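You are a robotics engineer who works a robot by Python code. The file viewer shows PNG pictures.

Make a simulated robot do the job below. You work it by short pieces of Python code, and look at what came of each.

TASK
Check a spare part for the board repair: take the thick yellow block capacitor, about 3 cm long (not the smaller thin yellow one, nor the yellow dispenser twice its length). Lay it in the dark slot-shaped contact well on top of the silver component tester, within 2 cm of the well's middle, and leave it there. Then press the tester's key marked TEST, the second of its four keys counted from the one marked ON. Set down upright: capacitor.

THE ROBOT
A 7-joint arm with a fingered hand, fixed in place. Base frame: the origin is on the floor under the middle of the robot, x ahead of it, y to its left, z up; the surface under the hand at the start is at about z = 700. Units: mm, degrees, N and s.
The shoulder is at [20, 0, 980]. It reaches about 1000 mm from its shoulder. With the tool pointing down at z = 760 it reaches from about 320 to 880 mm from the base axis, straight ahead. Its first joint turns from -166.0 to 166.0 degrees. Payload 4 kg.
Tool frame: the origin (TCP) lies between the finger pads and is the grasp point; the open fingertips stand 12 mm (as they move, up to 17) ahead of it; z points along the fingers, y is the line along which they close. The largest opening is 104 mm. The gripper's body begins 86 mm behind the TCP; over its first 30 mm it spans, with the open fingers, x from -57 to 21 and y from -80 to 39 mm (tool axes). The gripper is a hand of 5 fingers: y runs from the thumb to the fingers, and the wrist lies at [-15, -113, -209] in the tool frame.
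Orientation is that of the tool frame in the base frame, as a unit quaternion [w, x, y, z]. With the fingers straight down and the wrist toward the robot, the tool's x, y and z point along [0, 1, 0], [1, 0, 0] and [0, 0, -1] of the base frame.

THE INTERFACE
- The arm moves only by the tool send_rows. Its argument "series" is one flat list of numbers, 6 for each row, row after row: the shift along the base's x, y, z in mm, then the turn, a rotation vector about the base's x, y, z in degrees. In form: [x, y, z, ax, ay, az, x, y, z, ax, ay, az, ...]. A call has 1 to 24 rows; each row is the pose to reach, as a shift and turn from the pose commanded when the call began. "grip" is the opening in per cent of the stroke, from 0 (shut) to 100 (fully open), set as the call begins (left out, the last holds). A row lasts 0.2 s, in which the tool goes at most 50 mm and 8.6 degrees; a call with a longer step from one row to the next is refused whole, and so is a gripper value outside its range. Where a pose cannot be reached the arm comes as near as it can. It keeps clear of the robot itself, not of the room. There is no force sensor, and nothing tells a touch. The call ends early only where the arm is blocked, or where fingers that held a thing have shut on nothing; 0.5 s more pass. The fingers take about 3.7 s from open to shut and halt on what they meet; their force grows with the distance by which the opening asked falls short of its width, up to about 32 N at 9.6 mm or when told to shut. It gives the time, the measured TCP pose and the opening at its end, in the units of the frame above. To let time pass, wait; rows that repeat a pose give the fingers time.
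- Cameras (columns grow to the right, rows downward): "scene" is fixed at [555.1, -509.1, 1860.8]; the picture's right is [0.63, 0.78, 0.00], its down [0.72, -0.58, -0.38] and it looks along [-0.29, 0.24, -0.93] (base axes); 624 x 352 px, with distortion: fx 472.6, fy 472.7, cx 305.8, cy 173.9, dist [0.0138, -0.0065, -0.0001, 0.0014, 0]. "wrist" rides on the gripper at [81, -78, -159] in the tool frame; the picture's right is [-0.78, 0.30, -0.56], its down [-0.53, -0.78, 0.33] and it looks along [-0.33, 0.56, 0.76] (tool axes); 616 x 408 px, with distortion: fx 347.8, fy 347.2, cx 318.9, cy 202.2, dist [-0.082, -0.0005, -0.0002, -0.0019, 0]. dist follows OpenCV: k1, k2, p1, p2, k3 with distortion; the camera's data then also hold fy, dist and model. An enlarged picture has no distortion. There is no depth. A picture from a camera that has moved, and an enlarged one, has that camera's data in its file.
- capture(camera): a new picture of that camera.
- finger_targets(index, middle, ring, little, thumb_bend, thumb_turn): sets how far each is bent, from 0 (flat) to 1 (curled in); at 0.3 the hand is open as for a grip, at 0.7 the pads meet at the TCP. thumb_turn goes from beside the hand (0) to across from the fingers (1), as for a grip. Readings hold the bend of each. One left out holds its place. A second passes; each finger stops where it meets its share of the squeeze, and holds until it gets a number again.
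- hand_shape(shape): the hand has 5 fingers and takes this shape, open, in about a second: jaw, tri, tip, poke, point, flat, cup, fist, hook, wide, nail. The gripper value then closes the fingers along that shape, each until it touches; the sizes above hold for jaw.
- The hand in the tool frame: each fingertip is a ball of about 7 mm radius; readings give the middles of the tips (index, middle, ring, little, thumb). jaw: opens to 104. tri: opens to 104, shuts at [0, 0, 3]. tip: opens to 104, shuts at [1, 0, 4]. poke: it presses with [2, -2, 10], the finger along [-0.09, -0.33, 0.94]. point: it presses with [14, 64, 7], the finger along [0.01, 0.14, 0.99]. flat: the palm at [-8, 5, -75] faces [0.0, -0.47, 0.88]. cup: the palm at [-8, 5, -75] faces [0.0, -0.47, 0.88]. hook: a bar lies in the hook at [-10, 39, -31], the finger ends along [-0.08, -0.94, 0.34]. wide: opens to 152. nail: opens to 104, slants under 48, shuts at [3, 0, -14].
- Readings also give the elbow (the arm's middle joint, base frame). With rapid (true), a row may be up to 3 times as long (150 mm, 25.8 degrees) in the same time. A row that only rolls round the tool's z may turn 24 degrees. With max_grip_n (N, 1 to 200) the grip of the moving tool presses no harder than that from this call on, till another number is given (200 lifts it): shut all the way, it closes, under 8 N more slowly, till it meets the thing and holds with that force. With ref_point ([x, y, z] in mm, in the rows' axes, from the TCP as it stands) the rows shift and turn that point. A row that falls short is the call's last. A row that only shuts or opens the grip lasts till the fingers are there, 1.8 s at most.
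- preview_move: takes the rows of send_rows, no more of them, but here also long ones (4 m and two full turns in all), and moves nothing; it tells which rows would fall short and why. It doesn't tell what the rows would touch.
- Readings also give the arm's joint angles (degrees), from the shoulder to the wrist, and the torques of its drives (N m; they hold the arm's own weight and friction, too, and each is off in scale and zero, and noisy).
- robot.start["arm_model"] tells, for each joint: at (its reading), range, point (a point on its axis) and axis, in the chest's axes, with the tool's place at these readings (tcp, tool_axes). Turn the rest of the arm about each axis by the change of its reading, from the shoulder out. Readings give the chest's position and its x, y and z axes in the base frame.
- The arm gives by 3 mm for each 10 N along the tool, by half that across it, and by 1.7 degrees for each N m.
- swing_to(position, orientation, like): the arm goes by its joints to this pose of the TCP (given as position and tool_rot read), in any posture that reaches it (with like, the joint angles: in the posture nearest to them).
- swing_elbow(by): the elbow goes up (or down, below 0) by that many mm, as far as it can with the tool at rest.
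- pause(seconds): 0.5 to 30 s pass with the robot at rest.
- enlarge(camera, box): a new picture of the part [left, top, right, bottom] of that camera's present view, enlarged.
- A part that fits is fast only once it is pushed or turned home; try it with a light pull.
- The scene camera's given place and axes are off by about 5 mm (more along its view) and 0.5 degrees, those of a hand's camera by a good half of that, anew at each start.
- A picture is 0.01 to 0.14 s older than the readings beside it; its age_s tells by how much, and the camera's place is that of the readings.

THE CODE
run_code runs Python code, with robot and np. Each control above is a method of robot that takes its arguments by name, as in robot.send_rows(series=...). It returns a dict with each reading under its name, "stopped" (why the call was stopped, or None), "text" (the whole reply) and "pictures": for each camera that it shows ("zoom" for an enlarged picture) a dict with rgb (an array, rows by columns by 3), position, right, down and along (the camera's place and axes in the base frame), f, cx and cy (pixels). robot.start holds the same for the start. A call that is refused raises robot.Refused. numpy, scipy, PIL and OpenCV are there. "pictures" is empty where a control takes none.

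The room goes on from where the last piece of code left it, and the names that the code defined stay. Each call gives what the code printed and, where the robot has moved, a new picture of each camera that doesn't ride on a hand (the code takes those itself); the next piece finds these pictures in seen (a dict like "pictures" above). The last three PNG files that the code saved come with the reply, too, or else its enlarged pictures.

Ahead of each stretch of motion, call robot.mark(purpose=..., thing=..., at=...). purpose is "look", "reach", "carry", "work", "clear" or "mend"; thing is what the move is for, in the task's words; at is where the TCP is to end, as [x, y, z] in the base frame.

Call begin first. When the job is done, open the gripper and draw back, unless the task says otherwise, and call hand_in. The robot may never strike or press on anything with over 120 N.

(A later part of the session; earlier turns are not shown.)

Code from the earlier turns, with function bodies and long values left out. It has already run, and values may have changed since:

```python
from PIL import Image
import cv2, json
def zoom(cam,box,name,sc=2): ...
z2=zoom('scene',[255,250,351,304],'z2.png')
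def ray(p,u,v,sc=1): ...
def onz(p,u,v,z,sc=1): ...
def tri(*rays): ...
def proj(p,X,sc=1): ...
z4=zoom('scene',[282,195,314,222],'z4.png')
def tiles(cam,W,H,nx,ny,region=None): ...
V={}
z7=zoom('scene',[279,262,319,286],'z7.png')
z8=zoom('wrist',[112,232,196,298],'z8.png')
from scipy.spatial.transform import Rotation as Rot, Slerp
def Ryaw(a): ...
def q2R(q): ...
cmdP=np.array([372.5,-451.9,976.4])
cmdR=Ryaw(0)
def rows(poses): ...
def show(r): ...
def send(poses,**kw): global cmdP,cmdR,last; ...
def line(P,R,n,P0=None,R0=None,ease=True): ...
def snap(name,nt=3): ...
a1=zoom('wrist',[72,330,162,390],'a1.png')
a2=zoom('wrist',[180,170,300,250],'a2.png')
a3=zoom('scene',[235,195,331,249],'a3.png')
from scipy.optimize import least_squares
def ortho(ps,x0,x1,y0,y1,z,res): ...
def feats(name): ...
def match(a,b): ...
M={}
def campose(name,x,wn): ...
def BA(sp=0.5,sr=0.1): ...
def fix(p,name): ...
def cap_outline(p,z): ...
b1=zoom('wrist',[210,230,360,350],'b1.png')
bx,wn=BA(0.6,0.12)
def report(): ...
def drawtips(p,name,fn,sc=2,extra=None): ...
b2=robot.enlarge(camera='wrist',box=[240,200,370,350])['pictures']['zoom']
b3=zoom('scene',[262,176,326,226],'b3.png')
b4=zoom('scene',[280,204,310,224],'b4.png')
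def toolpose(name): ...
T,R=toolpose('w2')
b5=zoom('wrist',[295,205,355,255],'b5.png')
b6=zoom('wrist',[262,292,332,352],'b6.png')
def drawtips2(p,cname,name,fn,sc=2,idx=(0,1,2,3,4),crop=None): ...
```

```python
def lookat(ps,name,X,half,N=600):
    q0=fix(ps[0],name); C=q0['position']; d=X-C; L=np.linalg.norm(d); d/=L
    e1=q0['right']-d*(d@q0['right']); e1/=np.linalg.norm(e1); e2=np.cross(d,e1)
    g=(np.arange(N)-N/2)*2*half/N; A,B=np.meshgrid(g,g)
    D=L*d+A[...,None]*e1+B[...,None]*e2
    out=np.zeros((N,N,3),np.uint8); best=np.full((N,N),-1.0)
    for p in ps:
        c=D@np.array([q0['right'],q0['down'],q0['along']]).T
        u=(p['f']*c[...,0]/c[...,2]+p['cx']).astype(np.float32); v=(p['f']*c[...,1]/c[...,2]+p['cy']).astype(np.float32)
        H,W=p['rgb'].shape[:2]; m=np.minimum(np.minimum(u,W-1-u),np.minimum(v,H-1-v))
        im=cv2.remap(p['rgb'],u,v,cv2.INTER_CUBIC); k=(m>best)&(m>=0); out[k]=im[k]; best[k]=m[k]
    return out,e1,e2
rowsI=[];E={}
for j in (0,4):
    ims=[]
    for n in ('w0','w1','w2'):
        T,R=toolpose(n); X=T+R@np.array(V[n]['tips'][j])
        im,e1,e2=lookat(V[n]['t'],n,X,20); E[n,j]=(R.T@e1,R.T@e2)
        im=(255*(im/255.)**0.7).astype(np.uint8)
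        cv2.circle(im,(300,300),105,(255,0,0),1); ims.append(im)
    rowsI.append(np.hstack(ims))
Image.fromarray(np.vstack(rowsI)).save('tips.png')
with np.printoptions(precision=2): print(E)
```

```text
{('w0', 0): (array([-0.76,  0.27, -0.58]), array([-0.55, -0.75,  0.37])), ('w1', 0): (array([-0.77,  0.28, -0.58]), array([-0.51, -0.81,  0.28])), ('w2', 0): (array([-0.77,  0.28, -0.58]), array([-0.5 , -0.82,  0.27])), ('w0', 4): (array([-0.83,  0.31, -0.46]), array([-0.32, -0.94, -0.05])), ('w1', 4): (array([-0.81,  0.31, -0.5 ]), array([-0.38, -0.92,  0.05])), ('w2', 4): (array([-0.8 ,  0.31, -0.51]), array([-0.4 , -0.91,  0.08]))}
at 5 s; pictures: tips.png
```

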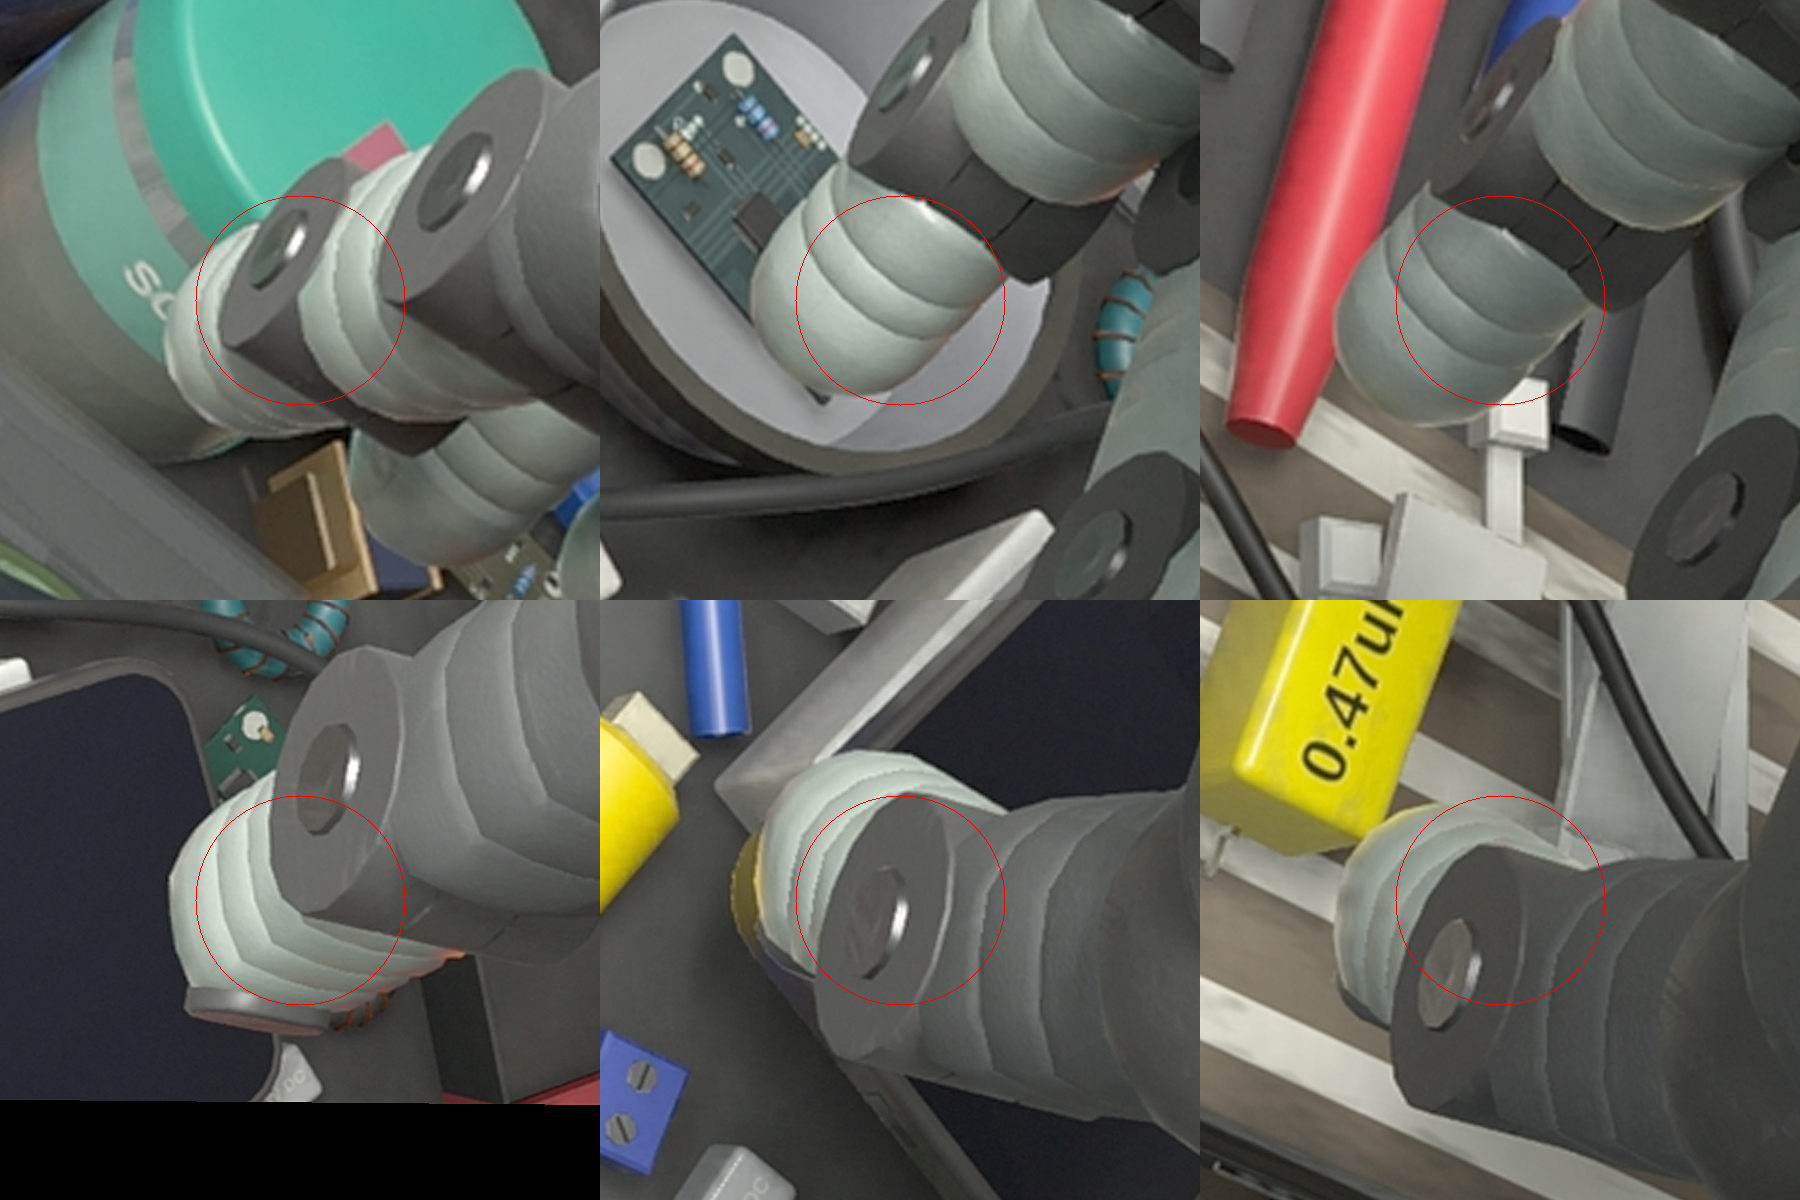

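```python
with np.printoptions(precision=2):
  for n in ('w0','w1','w2'):
    v=V[n]; T=np.array(v['pose'][0]); R=q2R(v['pose'][1])
    print(n,R.T@(v['C']-T),np.degrees(Rot.from_matrix(R.T@v['Rc']).as_rotvec()), v['t'][0]['position'],v['t'][-1]['position'],v['C'])
r=robot.capture(camera='wrist'); print(r.keys(), r['pictures']['wrist']['position'])
r=robot.preview_move(series=[0,0,0,0,0,0]); print(r)
```

```text
w0 [  79.78  -78.43 -159.5 ] [-38.45  38.53 143.54] [ 294.6 -371.3 1136.6] [ 294.6 -371.3 1136.6] [ 294.6 -371.3 1136.6]
w1 [  82.58  -76.94 -160.46] [-38.71  38.64 143.62] [ 270.9 -254.6 1046.5] [ 270.9 -254.6 1046.5] [ 270.9 -254.6 1046.5]
w2 [  82.77  -79.49 -160.11] [-38.77  38.49 143.7 ] [ 263.1 -167.3  912.6] [ 263.1 -167.3  912.6] [ 263.1 -167.3  912.6]
dict_keys(['stopped', 'text', 'taken', 'pictures']) [ 263.1 -167.3  912.6]
{'stopped': None, 'text': 'every row is in reach\nfingertips at the last pose, as now bent (base frame): [[278.0, -300.0, 748.0], [251.0, -285.0, 799.0], [237.0, -294.0, 807.0], [228.0, -302.0, 813.0], [240.0, -262.0, 749.0]]', 'every row is in reach': '', 'fingertips at the last pose, as now bent (base frame)': [[278.0, -300.0, 748.0], [251.0, -285.0, 799.0], [237.0, -294.0, 807.0], [228.0, -302.0, 813.0], [240.0, -262.0, 749.0]], 'pictures': {}}
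at 5 s; pictures: scene
```

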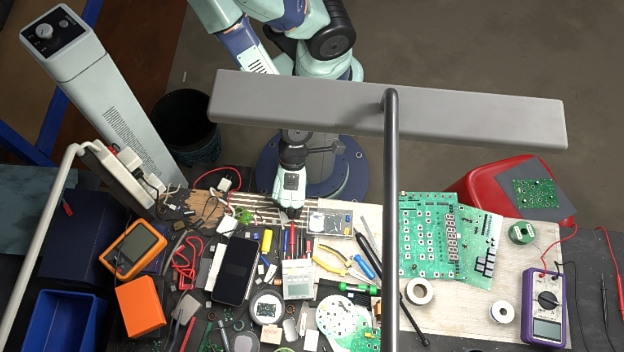

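```python
# fingertip rays in camera frame from the crops
obs={('w0',0):(-30,25),('w1',0):(-42,-8),('w2',0):(-60,21),('w0',4):(-24,5),('w1',4):(-30,-40),('w2',4):(-56,11)}
TIPS=[]
for (n,j),o in obs.items():
    T,R=toolpose(n); C,Rc=campose(n,bx,wn)
    X=T+R@(np.array(V[n]['tips'][j])+E[n,j][0]*o[0]/15+E[n,j][1]*o[1]/15)
    d=Rc.T@(X-C); TIPS.append((np.array(V[n]['tips'][j]),d/np.linalg.norm(d)))
V['w0']['cmd']=(np.array([372.5,-451.9,976.4]),Ryaw(0))
MP=np.array([81,-78,-159.]); MR=Rot.from_rotvec(np.radians([-38.64,38.55,143.62])).as_matrix()
def rv(x): return Rot.from_rotvec(np.radians(x)).as_matrix()
def lg(R): return np.degrees(Rot.from_matrix(R).as_rotvec())
# x: 0-6 scene err, 6-12 mount err, 12-18 nominal mount rounding, 18-24 cmd offset, then poses
def tp(name,x,wn):
    i=24+6*wn.index(name); P,R=V[name]['cmd']; return P+x[i:i+3], rv(x[i+3:i+6])@R
def mount(x): return MP+x[12:15]+x[6:9], MR@rv(x[15:18])@rv(x[9:12])
def campose(name,x,wn):
    v=V[name]
    if name[0]=='s': return v['C']+v['Rc']@x[0:3], v['Rc']@rv(x[3:6])
    T,R=tp(name,x,wn); p,r=mount(x); return T+R@p,R@r
def toolpose(name): return tp(name,bx,wn)
def BA(stip=0.6,verbose=True):
    wn=sorted({n for k in M for n in k if n[0]=='w'})
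    sig=np.array([4,4,8,.4,.4,.4,2.5,2.5,2.5,.25,.25,.25,.3,.3,.3,.1,.1,.1,.7,.7,.7,.1,.1,.1])
    def epi(x):
        out=[]; cp={n:campose(n,x,wn) for k in M for n in k}
        for (a,b),m in M.items():
            if len(m)==0: continue
            Ca,Ra=cp[a];Cb,Rb=cp[b]
            da=V[a]['d'][m[:,0]]@Ra.T; db=V[b]['d'][m[:,1]]@Rb.T
            n=np.cross(da,db); n/=np.linalg.norm(n,axis=1)[:,None]
            out.append(n@(Cb-Ca)*np.linalg.norm(V[a]['C']-V[b]['C'])/np.linalg.norm(Cb-Ca))
        return np.concatenate(out)
    def pri(x):
        out=[]
        for n in wn:
            v=V[n]; T,R=tp(n,x,wn)
            out.append(np.r_[T-v['pose'][0],lg(R@q2R(v['pose'][1]).T), T+R@(MP+x[12:15])-v['C'],lg(R@MR@rv(x[15:18])@v['Rc'].T), T-v['cmd'][0]-x[18:21],lg(R@v['cmd'][1].T)-x[21:24]])
        return np.array(out)
    ps=np.repeat([.9,.13,.8,.08,.7,.2],3)
    def tipres(x):
        p,r=mount(x); out=[]
        for t,d in TIPS:
            c=r.T@(t-p); out.append((d/d[2]*c[2]-c)[:2])
        T,R=tp('w0',x,wn); C,Rc=campose('s0',x,wn); c=Rc.T@(T+R@np.array(V['w0']['tips'][0])-C)
        d=V['s0']['Rc'].T@ray(z2,383,472,2)[1]; out.append((d/d[2]*c[2]-c)[:2])
        return np.array(out)
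    x=np.zeros(24+6*len(wn))
    for s in (8,3,1,0.5,0.3,0.3):
        e=epi(x); wgt=1/np.sqrt(1+(e/s)**2)*(abs(e)<4*s)
        sol=least_squares(lambda x:np.concatenate([epi(x)*wgt/max(s,0.3),x[:24]/sig,(pri(x)/ps).ravel(),tipres(x).ravel()/stip]),x); x=sol.x
    e=epi(x); print('n',len(e),'median',np.median(abs(e)))
    if verbose:
      with np.printoptions(precision=2,linewidth=200): print(x.reshape(-1,6)); print(pri(x)); print(tipres(x).T)
    return x,wn
for st in (100,0.8):
    bx,wn=BA(st); report()
    i1=cap_outline(fix(a1,'w1'),713)
```

```text
n 3028 median 0.059000275510789346
[[  5.16   3.7  -13.2    0.27   0.46   0.12]
 [  1.24  -1.01   0.65   0.06  -0.02  -0.  ]
 [  0.14  -0.06  -0.22   0.    -0.01   0.01]
 [  0.15   0.11   0.69   0.02  -0.    -0.02]
 [  0.23   0.18   0.37   0.05   0.05  -0.01]
 [ -0.84  -0.18   1.88  -0.12   0.02  -0.15]
 [  1.22   0.45   0.49   0.17  -0.1    0.04]]
[[-0.07 -0.42 -0.33  0.05  0.05  0.15  0.22  0.61 -0.48 -0.02 -0.01  0.01  0.08  0.07 -0.32  0.03  0.05  0.  ]
 [ 0.86  0.62  0.78 -0.06 -0.07 -0.   -0.98 -0.02 -0.6   0.01 -0.02  0.03 -0.99 -0.3   1.2  -0.13  0.03 -0.13]
 [-0.38  0.65  0.39 -0.02  0.07 -0.14 -0.04 -1.45 -0.55  0.02  0.01 -0.03  1.07  0.34 -0.19  0.16 -0.09  0.05]]
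[[-2.81 -3.23 -3.35 -2.83 -2.25 -2.9   0.7 ]
 [ 2.3   2.99  2.34  1.43  0.72  1.48  1.99]]
TEST (array([ 408.9, -390. ,  737.4]), [0.1, 0.3, 0.3])
dot (array([ 252.5, -276.2,  710.6]), [0.2, 0.2, 0.3])
lead (array([ 268.8, -290.7,  695. ]), [0.1, 0.1])
lead2 (array([ 245.6, -267.4,  695.3]), [0.1, 0.1])
pad (array([ 392.4, -385.1,  729.7]), [0.0, 0.0])
((257.5495910644531, -278.47149658203125), (14.506370544433594, 23.829240798950195), 44.76613235473633)
n 3028 median 0.05931213503774051
[[  5.67   1.6  -15.22   0.23   0.45   0.1 ]
 [  1.46  -0.3   -4.39   0.09  -0.01  -0.02]
 [  0.14  -0.06  -0.28   0.    -0.     0.01]
 [  0.16   0.11   0.66   0.01  -0.    -0.02]
 [  0.18   0.22   0.07   0.05   0.07  -0.01]
 [ -0.87  -0.19   1.79  -0.11   0.03  -0.15]
 [  1.31   0.4    0.76   0.17  -0.11   0.03]]
[[-0.12 -0.38 -0.63  0.05  0.07  0.15  0.22  0.65 -0.7  -0.03  0.01  0.01  0.02  0.11 -0.59  0.03  0.07  0.01]
 [ 0.83  0.61  0.69 -0.05 -0.07 -0.   -1.01 -0.04 -0.62  0.01 -0.02  0.03 -1.02 -0.3   1.14 -0.13  0.03 -0.13]
 [-0.29  0.6   0.66 -0.02  0.06 -0.14  0.02 -1.5  -0.22  0.01 -0.   -0.03  1.16  0.3   0.1   0.16 -0.11  0.05]]
[[ 0.25 -0.22 -0.37 -0.36  0.39 -0.23  1.04]
 [-0.31  0.77  0.21  0.82 -0.45  0.21  0.97]]
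TEST (array([ 409.3, -389.8,  743.4]), [0.1, 0.3, 0.3])
dot (array([ 253.4, -276.4,  716.6]), [0.2, 0.2, 0.3])
lead (array([ 269.6, -290.8,  701.1]), [0.1, 0.1])
lead2 (array([ 246.5, -267.6,  701.4]), [0.1, 0.1])
pad (array([ 392.8, -384.9,  735.7]), [0.0, 0.0])
((258.1600036621094, -279.0800476074219), (14.764412879943848, 24.154781341552734), 45.0)
at 5 s; pictures: none, as the robot has not moved
```

```python
robot.mark(purpose='reach',thing='thick yellow block capacitor',at=[257.5,-280.4,714.2])
send(line((257.5,-280.4,714.2),Ryaw(-45),5))
w3=snap('w3')
c1=zoom('wrist',[240,215,370,345],'c1.png')
feats('w3')
for b in ('w1','w2','s0'):
    M['w3',b]=match('w3',b); print(b,len(M['w3',b]))
bx,wn=BA(0.8); report()
def capc(): return (tri(ray(fix(z4,'s0'),583,542,2),ray(fix(a1,'w1'),776,200,2))[0]+tri(ray(fix(b1,'w2'),461,550,2),ray(fix(a1,'w1'),331,612,2))[0])/2
T,R=toolpose('w3'); print('cap base in tool',R.T@(capc()-T))
drawtips2(c1,'w3','w3','c1.png',idx=(0,4))
```

```text
{'stopped': None, 'time_s': 6.1, 'position': [258.9, -280.5, 714.1], 'tool_rot': [-0.002, 0.923, 0.384, 0.002], 'finger_gap': 36.3, 'bend': [0.54, 0.93, 0.95, 0.96, 0.56, 1.0], 'fingertips': [[0.0, 25.9, 3.9], [-8.7, -4.0, -47.7], [-25.1, -6.9, -56.2], [-36.5, -8.2, -61.6], [0.7, -27.8, 2.8]], 'joint angles': [108.6, 54.1, 56.8, 139.4, 36.3, -39.3, -71.9], 'joint torques': [-0.21, -19.89, 4.31, -0.68, -0.61, -0.19, 0.15], 'elbow': [-75.0, -294.1, 1201.3]}
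c1.png {'f': 1074.6, 'cx': 351.3, 'cy': -39.8} (411, 616, 3)
w1 196
w2 680
s0 49
n 3953 median 0.05616485634466286
[[  5.58   1.7  -15.62   0.24   0.46   0.06]
 [  1.36  -0.43  -4.47   0.11  -0.01  -0.03]
 [  0.23  -0.06  -0.31   0.01  -0.01   0.02]
 [  0.43   0.13   0.58   0.04  -0.01  -0.  ]
 [  0.28   0.2    0.03   0.05   0.07   0.  ]
 [ -0.82  -0.2    1.75  -0.11   0.04  -0.14]
 [  1.3    0.39   0.64   0.21  -0.11   0.06]
 [  1.42   0.27   0.5    0.19  -0.1    0.07]]
[[-0.02 -0.4  -0.67  0.05  0.07  0.16  0.3   0.7  -0.7  -0.01  0.01  0.02 -0.15  0.07 -0.55  0.    0.08  0.  ]
 [ 0.88  0.6   0.65 -0.04 -0.06  0.01 -0.92  0.   -0.61  0.03 -0.02  0.04 -1.26 -0.33  1.17 -0.15  0.05 -0.13]
 [-0.3   0.59  0.54  0.02  0.05 -0.12  0.01 -1.57 -0.23  0.06 -0.02 -0.01  0.86  0.26  0.05  0.17 -0.1   0.06]
 [ 0.02  0.37  0.6  -0.11  0.02 -0.11 -0.65 -0.32 -0.22 -0.09  0.04 -0.03  0.98  0.14 -0.09  0.15 -0.09  0.07]]
[[ 0.24 -0.23 -0.38 -0.38  0.38 -0.24  1.09]
 [-0.36  0.75  0.19  0.88 -0.41  0.23  0.96]]
TEST (array([ 409.4, -389.6,  743.4]), [0.1, 0.3, 0.3])
dot (array([ 253.4, -276.3,  716.6]), [0.2, 0.2, 0.3])
lead (array([ 269.6, -290.7,  701. ]), [0.1, 0.1])
lead2 (array([ 246.5, -267.5,  701.3]), [0.1, 0.1])
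pad (array([ 392.9, -384.8,  735.7]), [0.0, 0.0])
cap base in tool [ 0.  -1.3 13.5]
0 [[719.2 116. ]]
4 [[535.4 631.8]]
at 6 s; pictures: scene, w3.png, c1.png
```

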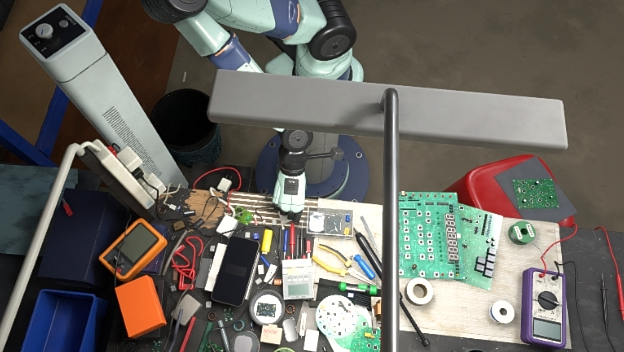

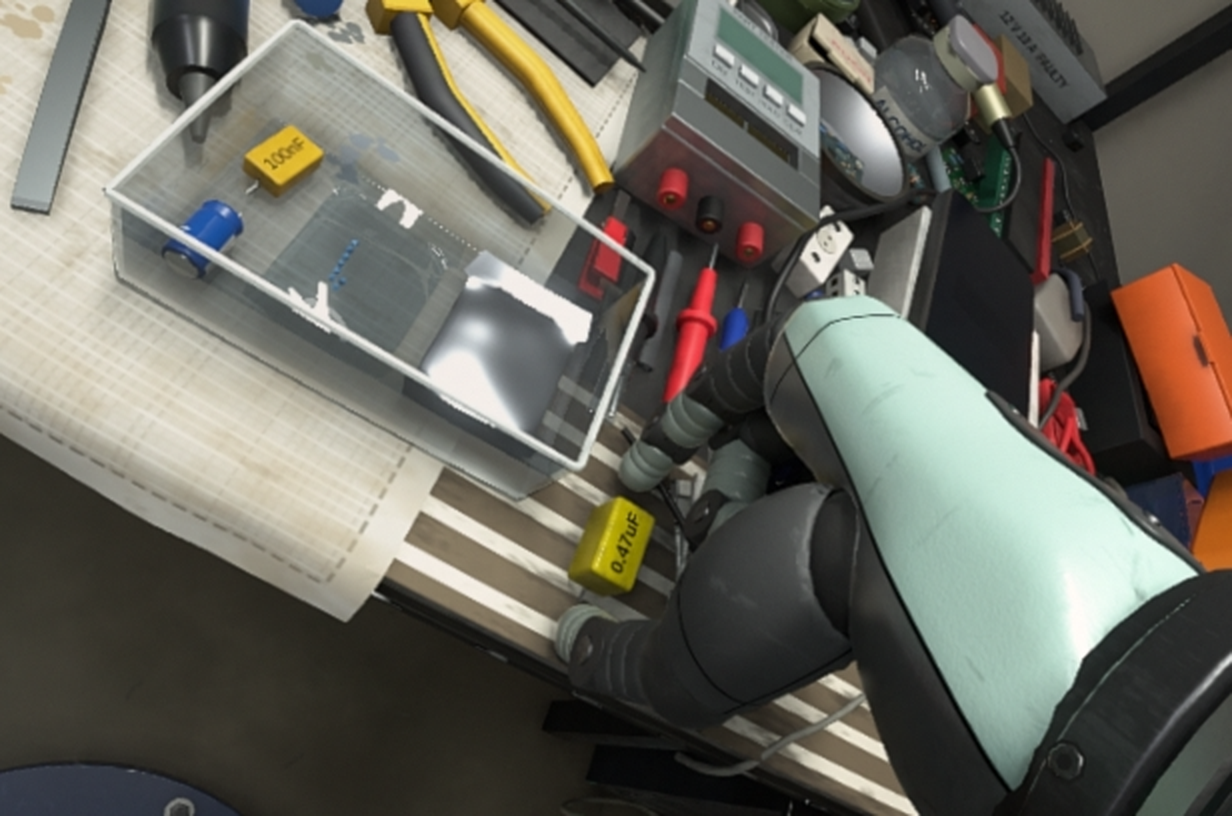

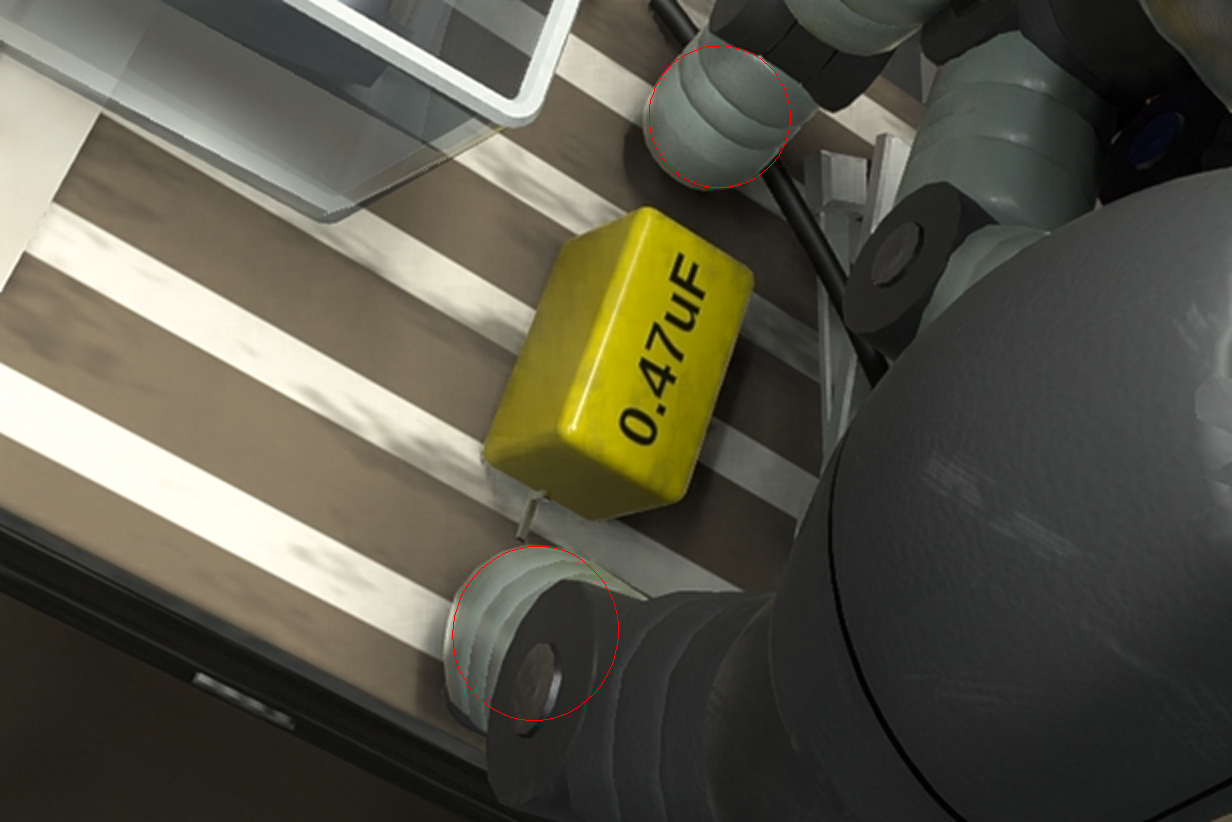

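```python
send([(cmdP,cmdR)],grip=0,max_grip_n=8)
c2=zoom('wrist',[240,215,370,345],'c2.png')
```

```text
{'stopped': None, 'time_s': 7.8, 'position': [258.9, -280.4, 714.0], 'tool_rot': [-0.002, 0.923, 0.384, 0.002], 'finger_gap': 18.9, 'bend': [0.64, 0.98, 0.99, 1.0, 0.62, 1.0], 'fingertips': [[1.2, 15.0, 3.6], [-9.0, -3.8, -53.7], [-23.3, -7.8, -62.6], [-35.6, -8.3, -67.0], [-0.5, -18.3, 2.2]], 'joint angles': [108.6, 54.1, 56.8, 139.4, 36.3, -39.4, -71.9], 'joint torques': [0.01, -21.19, 4.6, -0.66, -0.5, -0.11, 0.06], 'elbow': [-75.0, -294.1, 1201.3]}
c2.png {'f': 1074.6, 'cx': 351.3, 'cy': -39.8} (411, 616, 3)
at 8 s; pictures: scene, c2.png
```

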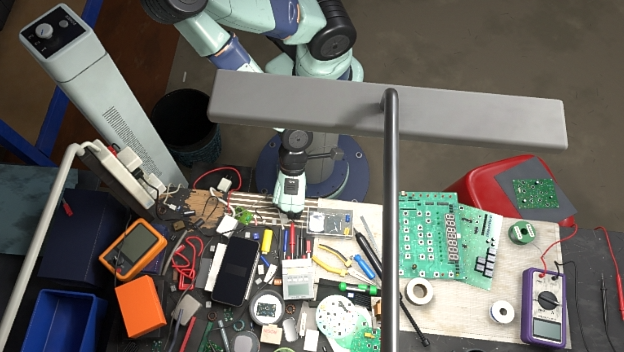

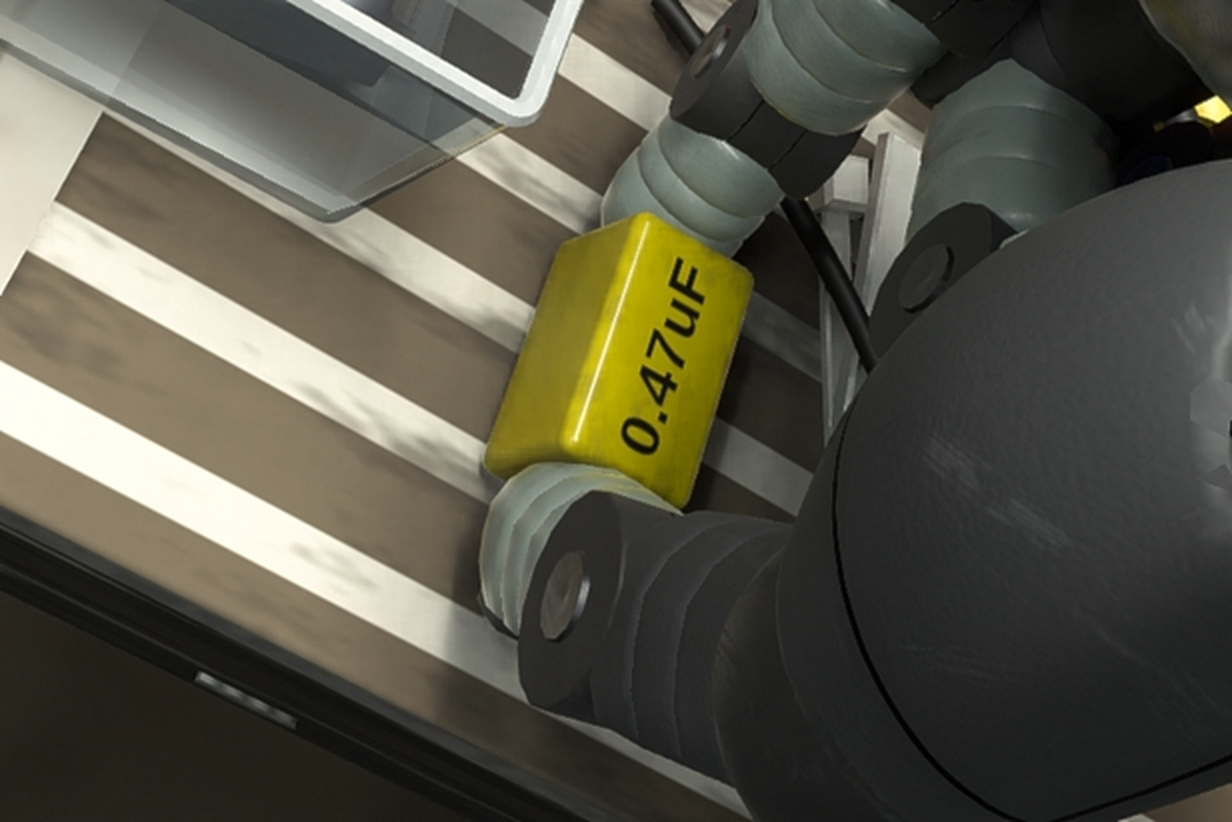

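```python
def plane_view(p,O,ex,ey,hx,hy,res):
    A,B=np.meshgrid(np.arange(-hx,hx,res),np.arange(-hy,hy,res))
    D=np.array(O)+A[...,None]*ex+B[...,None]*ey-p['position']
    c=D@np.array([p['right'],p['down'],p['along']]).T
    u=(p['f']*c[...,0]/c[...,2]+p['cx']).astype(np.float32); v=(p['f']*c[...,1]/c[...,2]+p['cy']).astype(np.float32)
    return cv2.remap(p['rgb'],u,v,cv2.INTER_CUBIC)
def wellframe():
    P=[tri(ray(fix(z8,'w0'),*a,2),ray(fix(a2,'w1'),*b,2),ray(fix(z7,'s0'),*c,2)) for a,b,c in
       [((299,205),(425,335),(867,139)),((463,141),(505,246),(880,307)),((705,646),(877,565),(272,346)),((545,721),(812,668),(267,179))]]
    print(P); P=np.array([p[0] for p in P]); O=P.mean(0); e=P[0]+P[1]-P[2]-P[3]; az=np.degrees(np.arctan2(e[1],e[0]))
    return O,az
WO,Waz=wellframe(); print(WO,Waz)
ex=Ryaw(Waz)[:,1]; ey=-Ryaw(Waz)[:,0]
ims=[]
for p,n in ((z8,'w0'),(a2,'w1'),(z7,'s0')):
    im=plane_view(fix(p,n),WO,ex,ey,30,10,0.05); ims.append(im)
    for s in (-7.5,7.5): cv2.line(im,(500,int(200+s*20)),(560,int(200+s*20)),(255,0,0),1)
Image.fromarray(np.vstack(ims)).save('well.png')
def toolcam(p):
    C,R=mount(bx); q=dict(p); q.update(position=C,right=R[:,0],down=R[:,1],along=R[:,2]); return q
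ims=[plane_view(toolcam(p),[0,0,-2.0],np.array([0,1,0.]),np.array([-1,0,0.]),25,15,0.05) for p in (c1,c2)]
Image.fromarray(np.vstack(ims)).save('inhand.png')
```

```text
[(array([ 395.7, -357.7,  742.1]), [0.2, 0.1, 0.1]), (array([ 406.8, -365.6,  741.3]), [0.2, 0.3, 0.3]), (array([ 378.2, -405.9,  740.4]), [0.3, 0.4, 0.2]), (array([ 367. , -397.9,  740.8]), [0.1, 0.1, 0.2])]
[ 386.9 -381.8  741.1] 54.52497481725522
at 8 s; pictures: well.png, inhand.png
```

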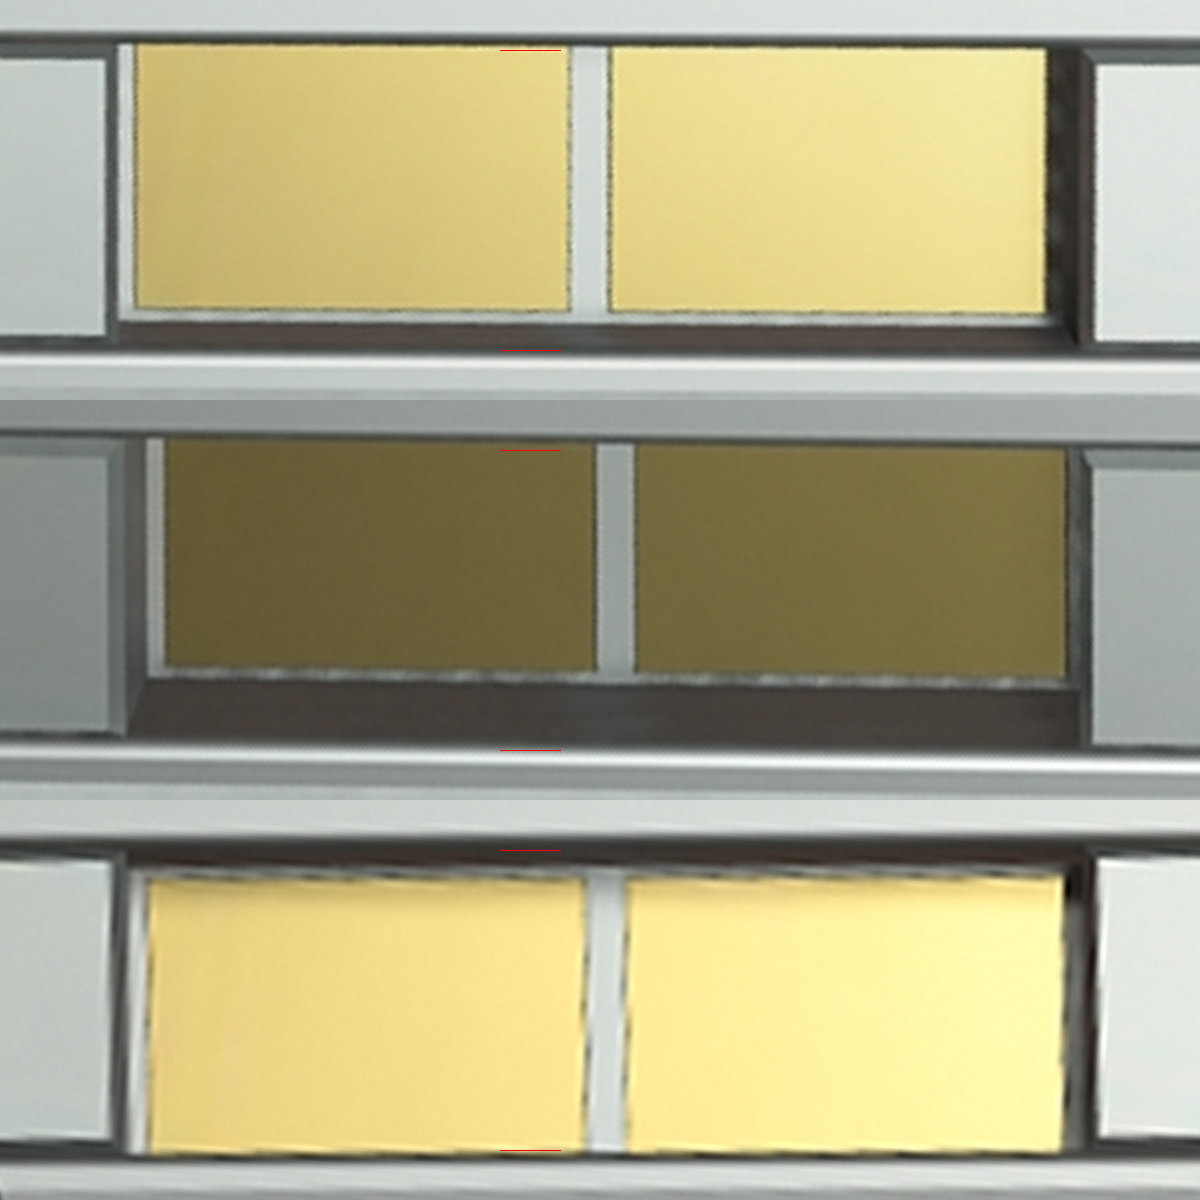

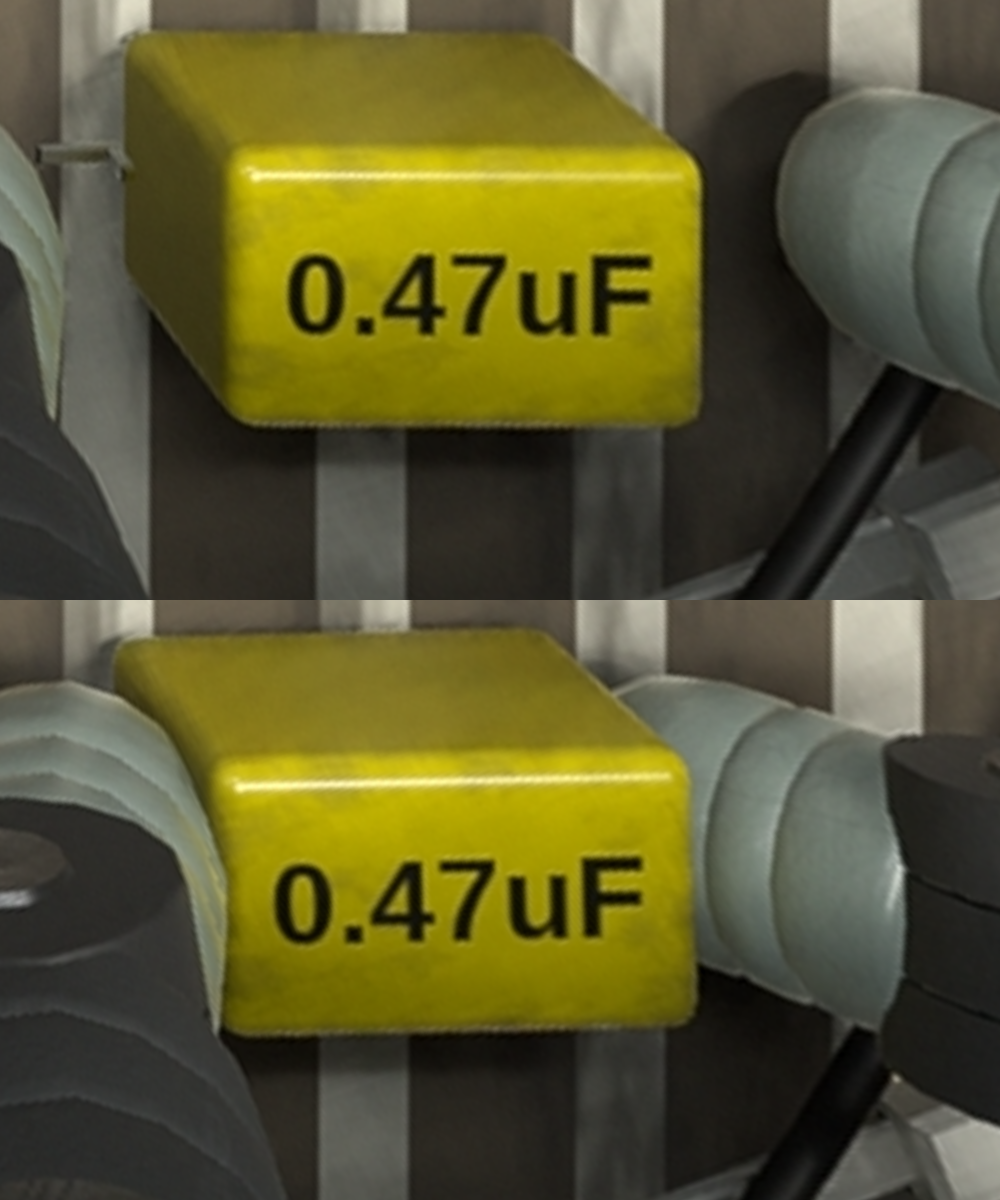

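```python
P0=cmdP.copy(); P3=np.array([388.0,-380.3,762.0]); P1=P0+[0,0,105]; P2=P3+[0,0,55]
n=18; ps=[]
def sm(t,k=0.5): t=min(1,max(0,t)); return (1-k)*t+k*(3*t*t-2*t**3)
for i in range(1,n+1):
    t=sm(i/n,0.65)
    ps.append(((1-t)**3*P0+3*t*(1-t)**2*P1+3*t*t*(1-t)*P2+t**3*P3,Ryaw(-45+97.9*sm((i-2)/(n-3),0.45))))
print(np.array(rows(ps)).reshape(-1,6))
r=robot.preview_move(series=rows(ps)); print(r['text'])
if r['text'].startswith('every row'):
    robot.mark(purpose='carry',thing='thick yellow block capacitor to the contact well',at=[388,-380.3,749.5])
    send(ps)
    w4=snap('w4')
    d1=zoom('wrist',[215,205,385,365],'d1.png')
```

```text
[[  0.2  -0.2   7.7   0.    0.    0. ]
 [  1.4  -1.1  18.1   0.    0.    0. ]
 [  4.1  -3.2  30.    0.    0.    4.2]
 [  8.9  -6.8  42.3   0.    0.    9.3]
 [ 16.1 -12.4  54.3   0.    0.   15.4]
 [ 25.8 -19.7  64.9   0.    0.   22.1]
 [ 37.6 -28.8  73.7   0.    0.   29.4]
 [ 51.  -39.   80.1   0.    0.   37. ]
 [ 65.2 -50.   83.9   0.    0.   45. ]
 [ 79.5 -60.9  85.1   0.    0.   52.9]
 [ 92.9 -71.1  84.    0.    0.   60.9]
 [104.7 -80.2  80.7   0.    0.   68.5]
 [114.4 -87.5  75.8   0.    0.   75.8]
 [121.6 -93.1  69.9   0.    0.   82.5]
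 [126.4 -96.7  63.5   0.    0.   88.6]
 [129.1 -98.8  57.3   0.    0.   93.7]
 [130.3 -99.7  51.9   0.    0.   97.9]
 [130.5 -99.9  47.8   0.    0.   97.9]]
every row is in reach
fingertips at the last pose, as now bent (base frame): [[396.0, -368.0, 758.0], [393.0, -388.0, 816.0], [402.0, -401.0, 824.0], [412.0, -408.0, 829.0], [377.0, -395.0, 759.0]]
{'stopped': None, 'time_s': 11.9, 'position': [387.7, -380.7, 760.7], 'tool_rot': [0.0, 0.319, 0.948, 0.001], 'finger_gap': 17.9, 'bend': [0.63, 1.0, 1.0, 1.0, 0.62, 1.0], 'fingertips': [[1.2, 15.0, 3.6], [-8.8, -2.8, -59.1], [-25.0, -5.2, -65.1], [-37.0, -6.2, -69.6], [1.1, -19.3, 3.4]], 'joint angles': [79.5, 55.6, 35.4, 82.3, 7.6, 60.2, -111.7], 'joint torques': [-0.04, -31.48, 4.5, -5.89, 0.61, 0.34, 0.04], 'elbow': [75.5, -305.2, 1196.6]}
d1.png {'f': 867.3, 'cx': 356.0, 'cy': -7.0} (411, 616, 3)
at 12 s; pictures: scene, w4.png, d1.png
```

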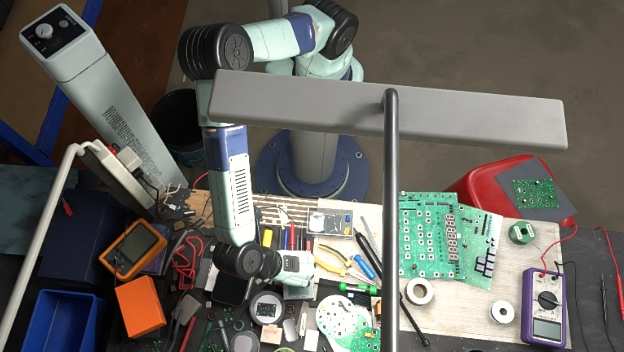

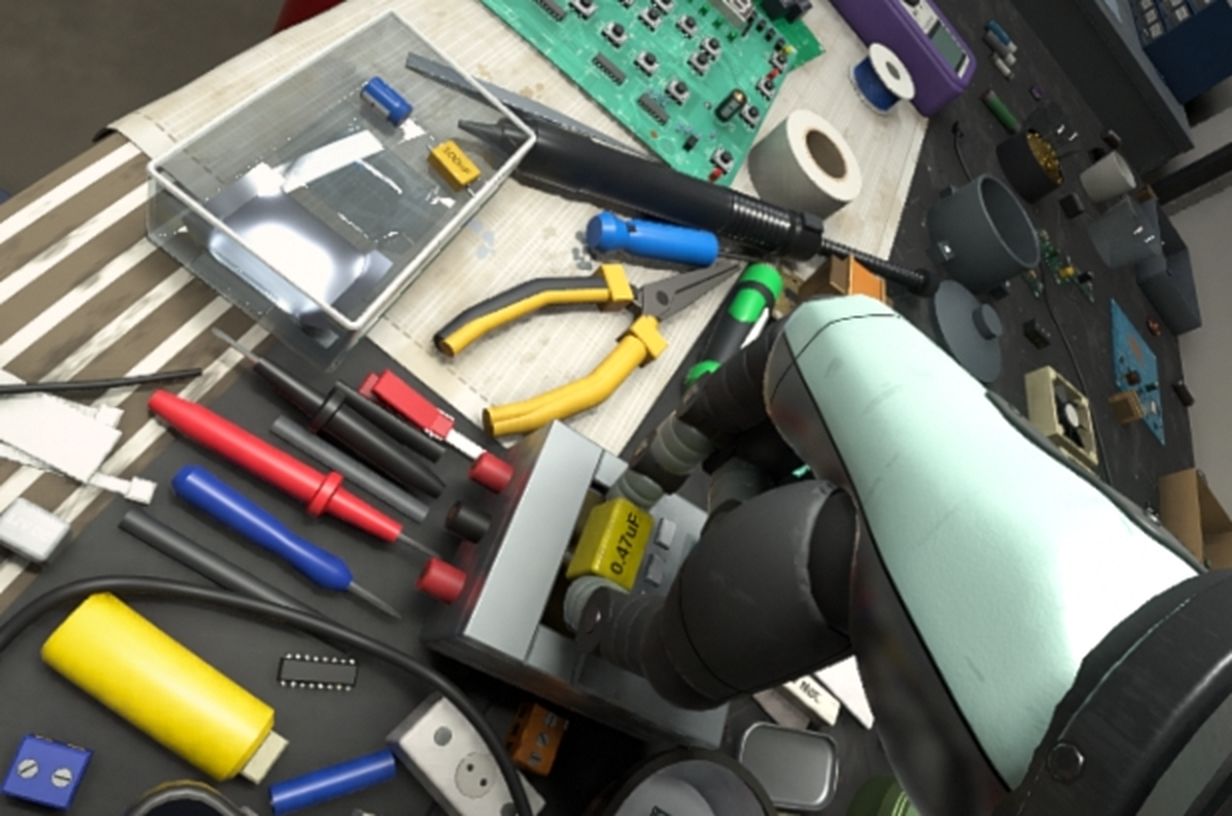

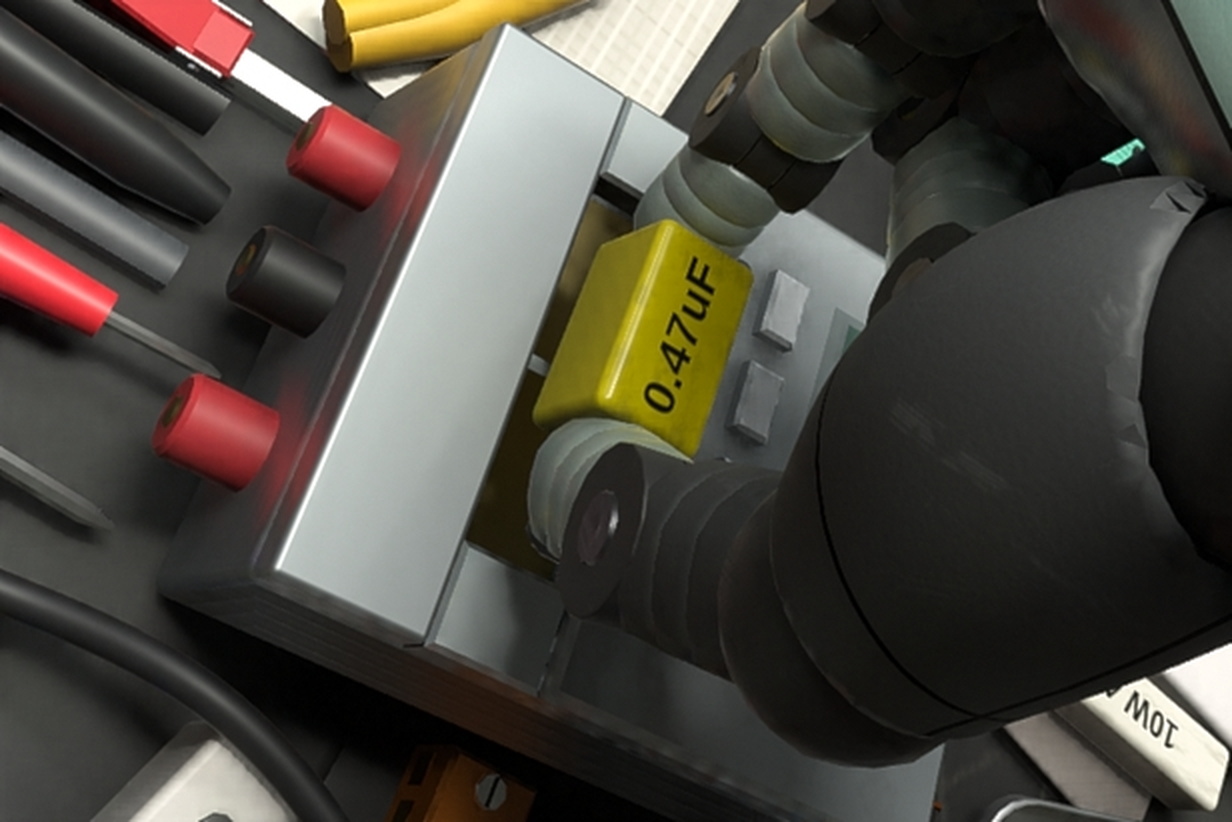

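```python
feats('w4')
for b in ('w0','w1','w2','w3','s1'):
    M['w4',b]=match('w4',b); print(b,len(M['w4',b]))
bx,wn=BA(0.8); report(); WO,Waz=wellframe(); Waz-=0.45; print(WO,Waz)
T,R=toolpose('w3'); cb3=R.T@(capc()-T); print('cap base in tool at w3',cb3)
T,R=toolpose('w4'); print('well in tool',R.T@(WO-T), lg(R.T@Ryaw(Waz)))
d2=zoom('wrist',[262,232,352,312],'d2.png')
ims=[plane_view(toolcam(p),[0,0,cb3[2]-15.45],np.array([0,1,0.]),np.array([-1,0,0.]),25,15,0.05) for p in (c1,d2)]
Image.fromarray(np.vstack(ims)).save('inhand.png')
im=plane_view(fix(d1,'w4'),WO,Ryaw(Waz)[:,1],-Ryaw(Waz)[:,0],40,30,0.06)
for s in (-7.6,7.6): cv2.line(im,(300,int(500+s/0.06)),(420,int(500+s/0.06)),(255,0,0),1);cv2.line(im,(900,int(500+s/0.06)),(1020,int(500+s/0.06)),(255,0,0),1)
Image.fromarray(im).save('well.png')
```

```text
w0 484
w1 229
w2 115
w3 65
s1 236
n 5082 median 0.0531524342392667
[[  6.34   1.08 -16.09   0.19   0.45   0.11]
 [  2.17  -0.22  -4.57   0.11   0.04   0.  ]
 [  0.04  -0.07  -0.34  -0.02   0.     0.03]
 [  0.61   0.08   0.36   0.05  -0.02  -0.01]
 [  0.6    0.01   0.1    0.03   0.07   0.03]
 [ -0.54  -0.27   1.71  -0.11   0.02  -0.11]
 [  1.62   0.36   0.51   0.22  -0.14   0.08]
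 [  1.75   0.21   0.35   0.19  -0.12   0.1 ]
 [  0.26   0.2   -0.49   0.08   0.03  -0.17]]
[[ 0.3  -0.59 -0.6   0.03  0.07  0.19  0.56  0.31 -0.63 -0.04  0.02  0.03 -0.02 -0.08 -0.27 -0.01  0.08  0.04]
 [ 1.16  0.53  0.61 -0.05 -0.07  0.04 -0.83 -0.25 -0.64  0.02 -0.02  0.04 -1.16 -0.36  1.35 -0.15  0.04 -0.1 ]
 [ 0.02  0.56  0.41  0.02  0.03 -0.09  0.07 -1.73 -0.33  0.06 -0.02 -0.    1.01  0.28  0.15  0.17 -0.12  0.09]
 [ 0.35  0.31  0.45 -0.11  0.   -0.08 -0.59 -0.51 -0.33 -0.08  0.03 -0.02  1.14  0.13 -0.01  0.15 -0.11  0.1 ]
 [ 0.56  0.6   0.81 -0.03  0.06 -0.08 -2.14  0.82 -0.02  0.03  0.02 -0.03 -0.36  0.11 -0.86  0.04  0.04 -0.17]]
[[ 0.18 -0.32 -0.48 -0.61  0.19 -0.42  1.48]
 [-0.78  0.34 -0.22  0.52 -0.8  -0.15  0.94]]
TEST (array([ 410.1, -389.7,  743.6]), [0.1, 0.3, 0.3])
dot (array([ 254.1, -276.2,  716.6]), [0.2, 0.2, 0.3])
lead (array([ 270.3, -290.7,  701. ]), [0.1, 0.1])
lead2 (array([ 247.2, -267.5,  701.4]), [0.1, 0.1])
pad (array([ 393.6, -384.8,  735.8]), [0.0, 0.0])
[(array([ 396.4, -357.7,  742.2]), [0.2, 0.1, 0.1]), (array([ 407.6, -365.7,  741.4]), [0.1, 0.3, 0.3]), (array([ 378.9, -405.9,  740.5]), [0.3, 0.4, 0.2]), (array([ 367.6, -397.9,  740.9]), [0.1, 0.1, 0.2])]
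[ 387.6 -381.8  741.3] 54.0373347989385
cap base in tool at w3 [ 0.4 -1.1 13.4]
well in tool [-0.6 -1.8 20.2] [ 0.  -0.1 -1.3]
d2.png {'f': 1757.9, 'cx': 368.2, 'cy': -151.1} (411, 616, 3)
at 12 s; pictures: d2.png, inhand.png, well.png
```

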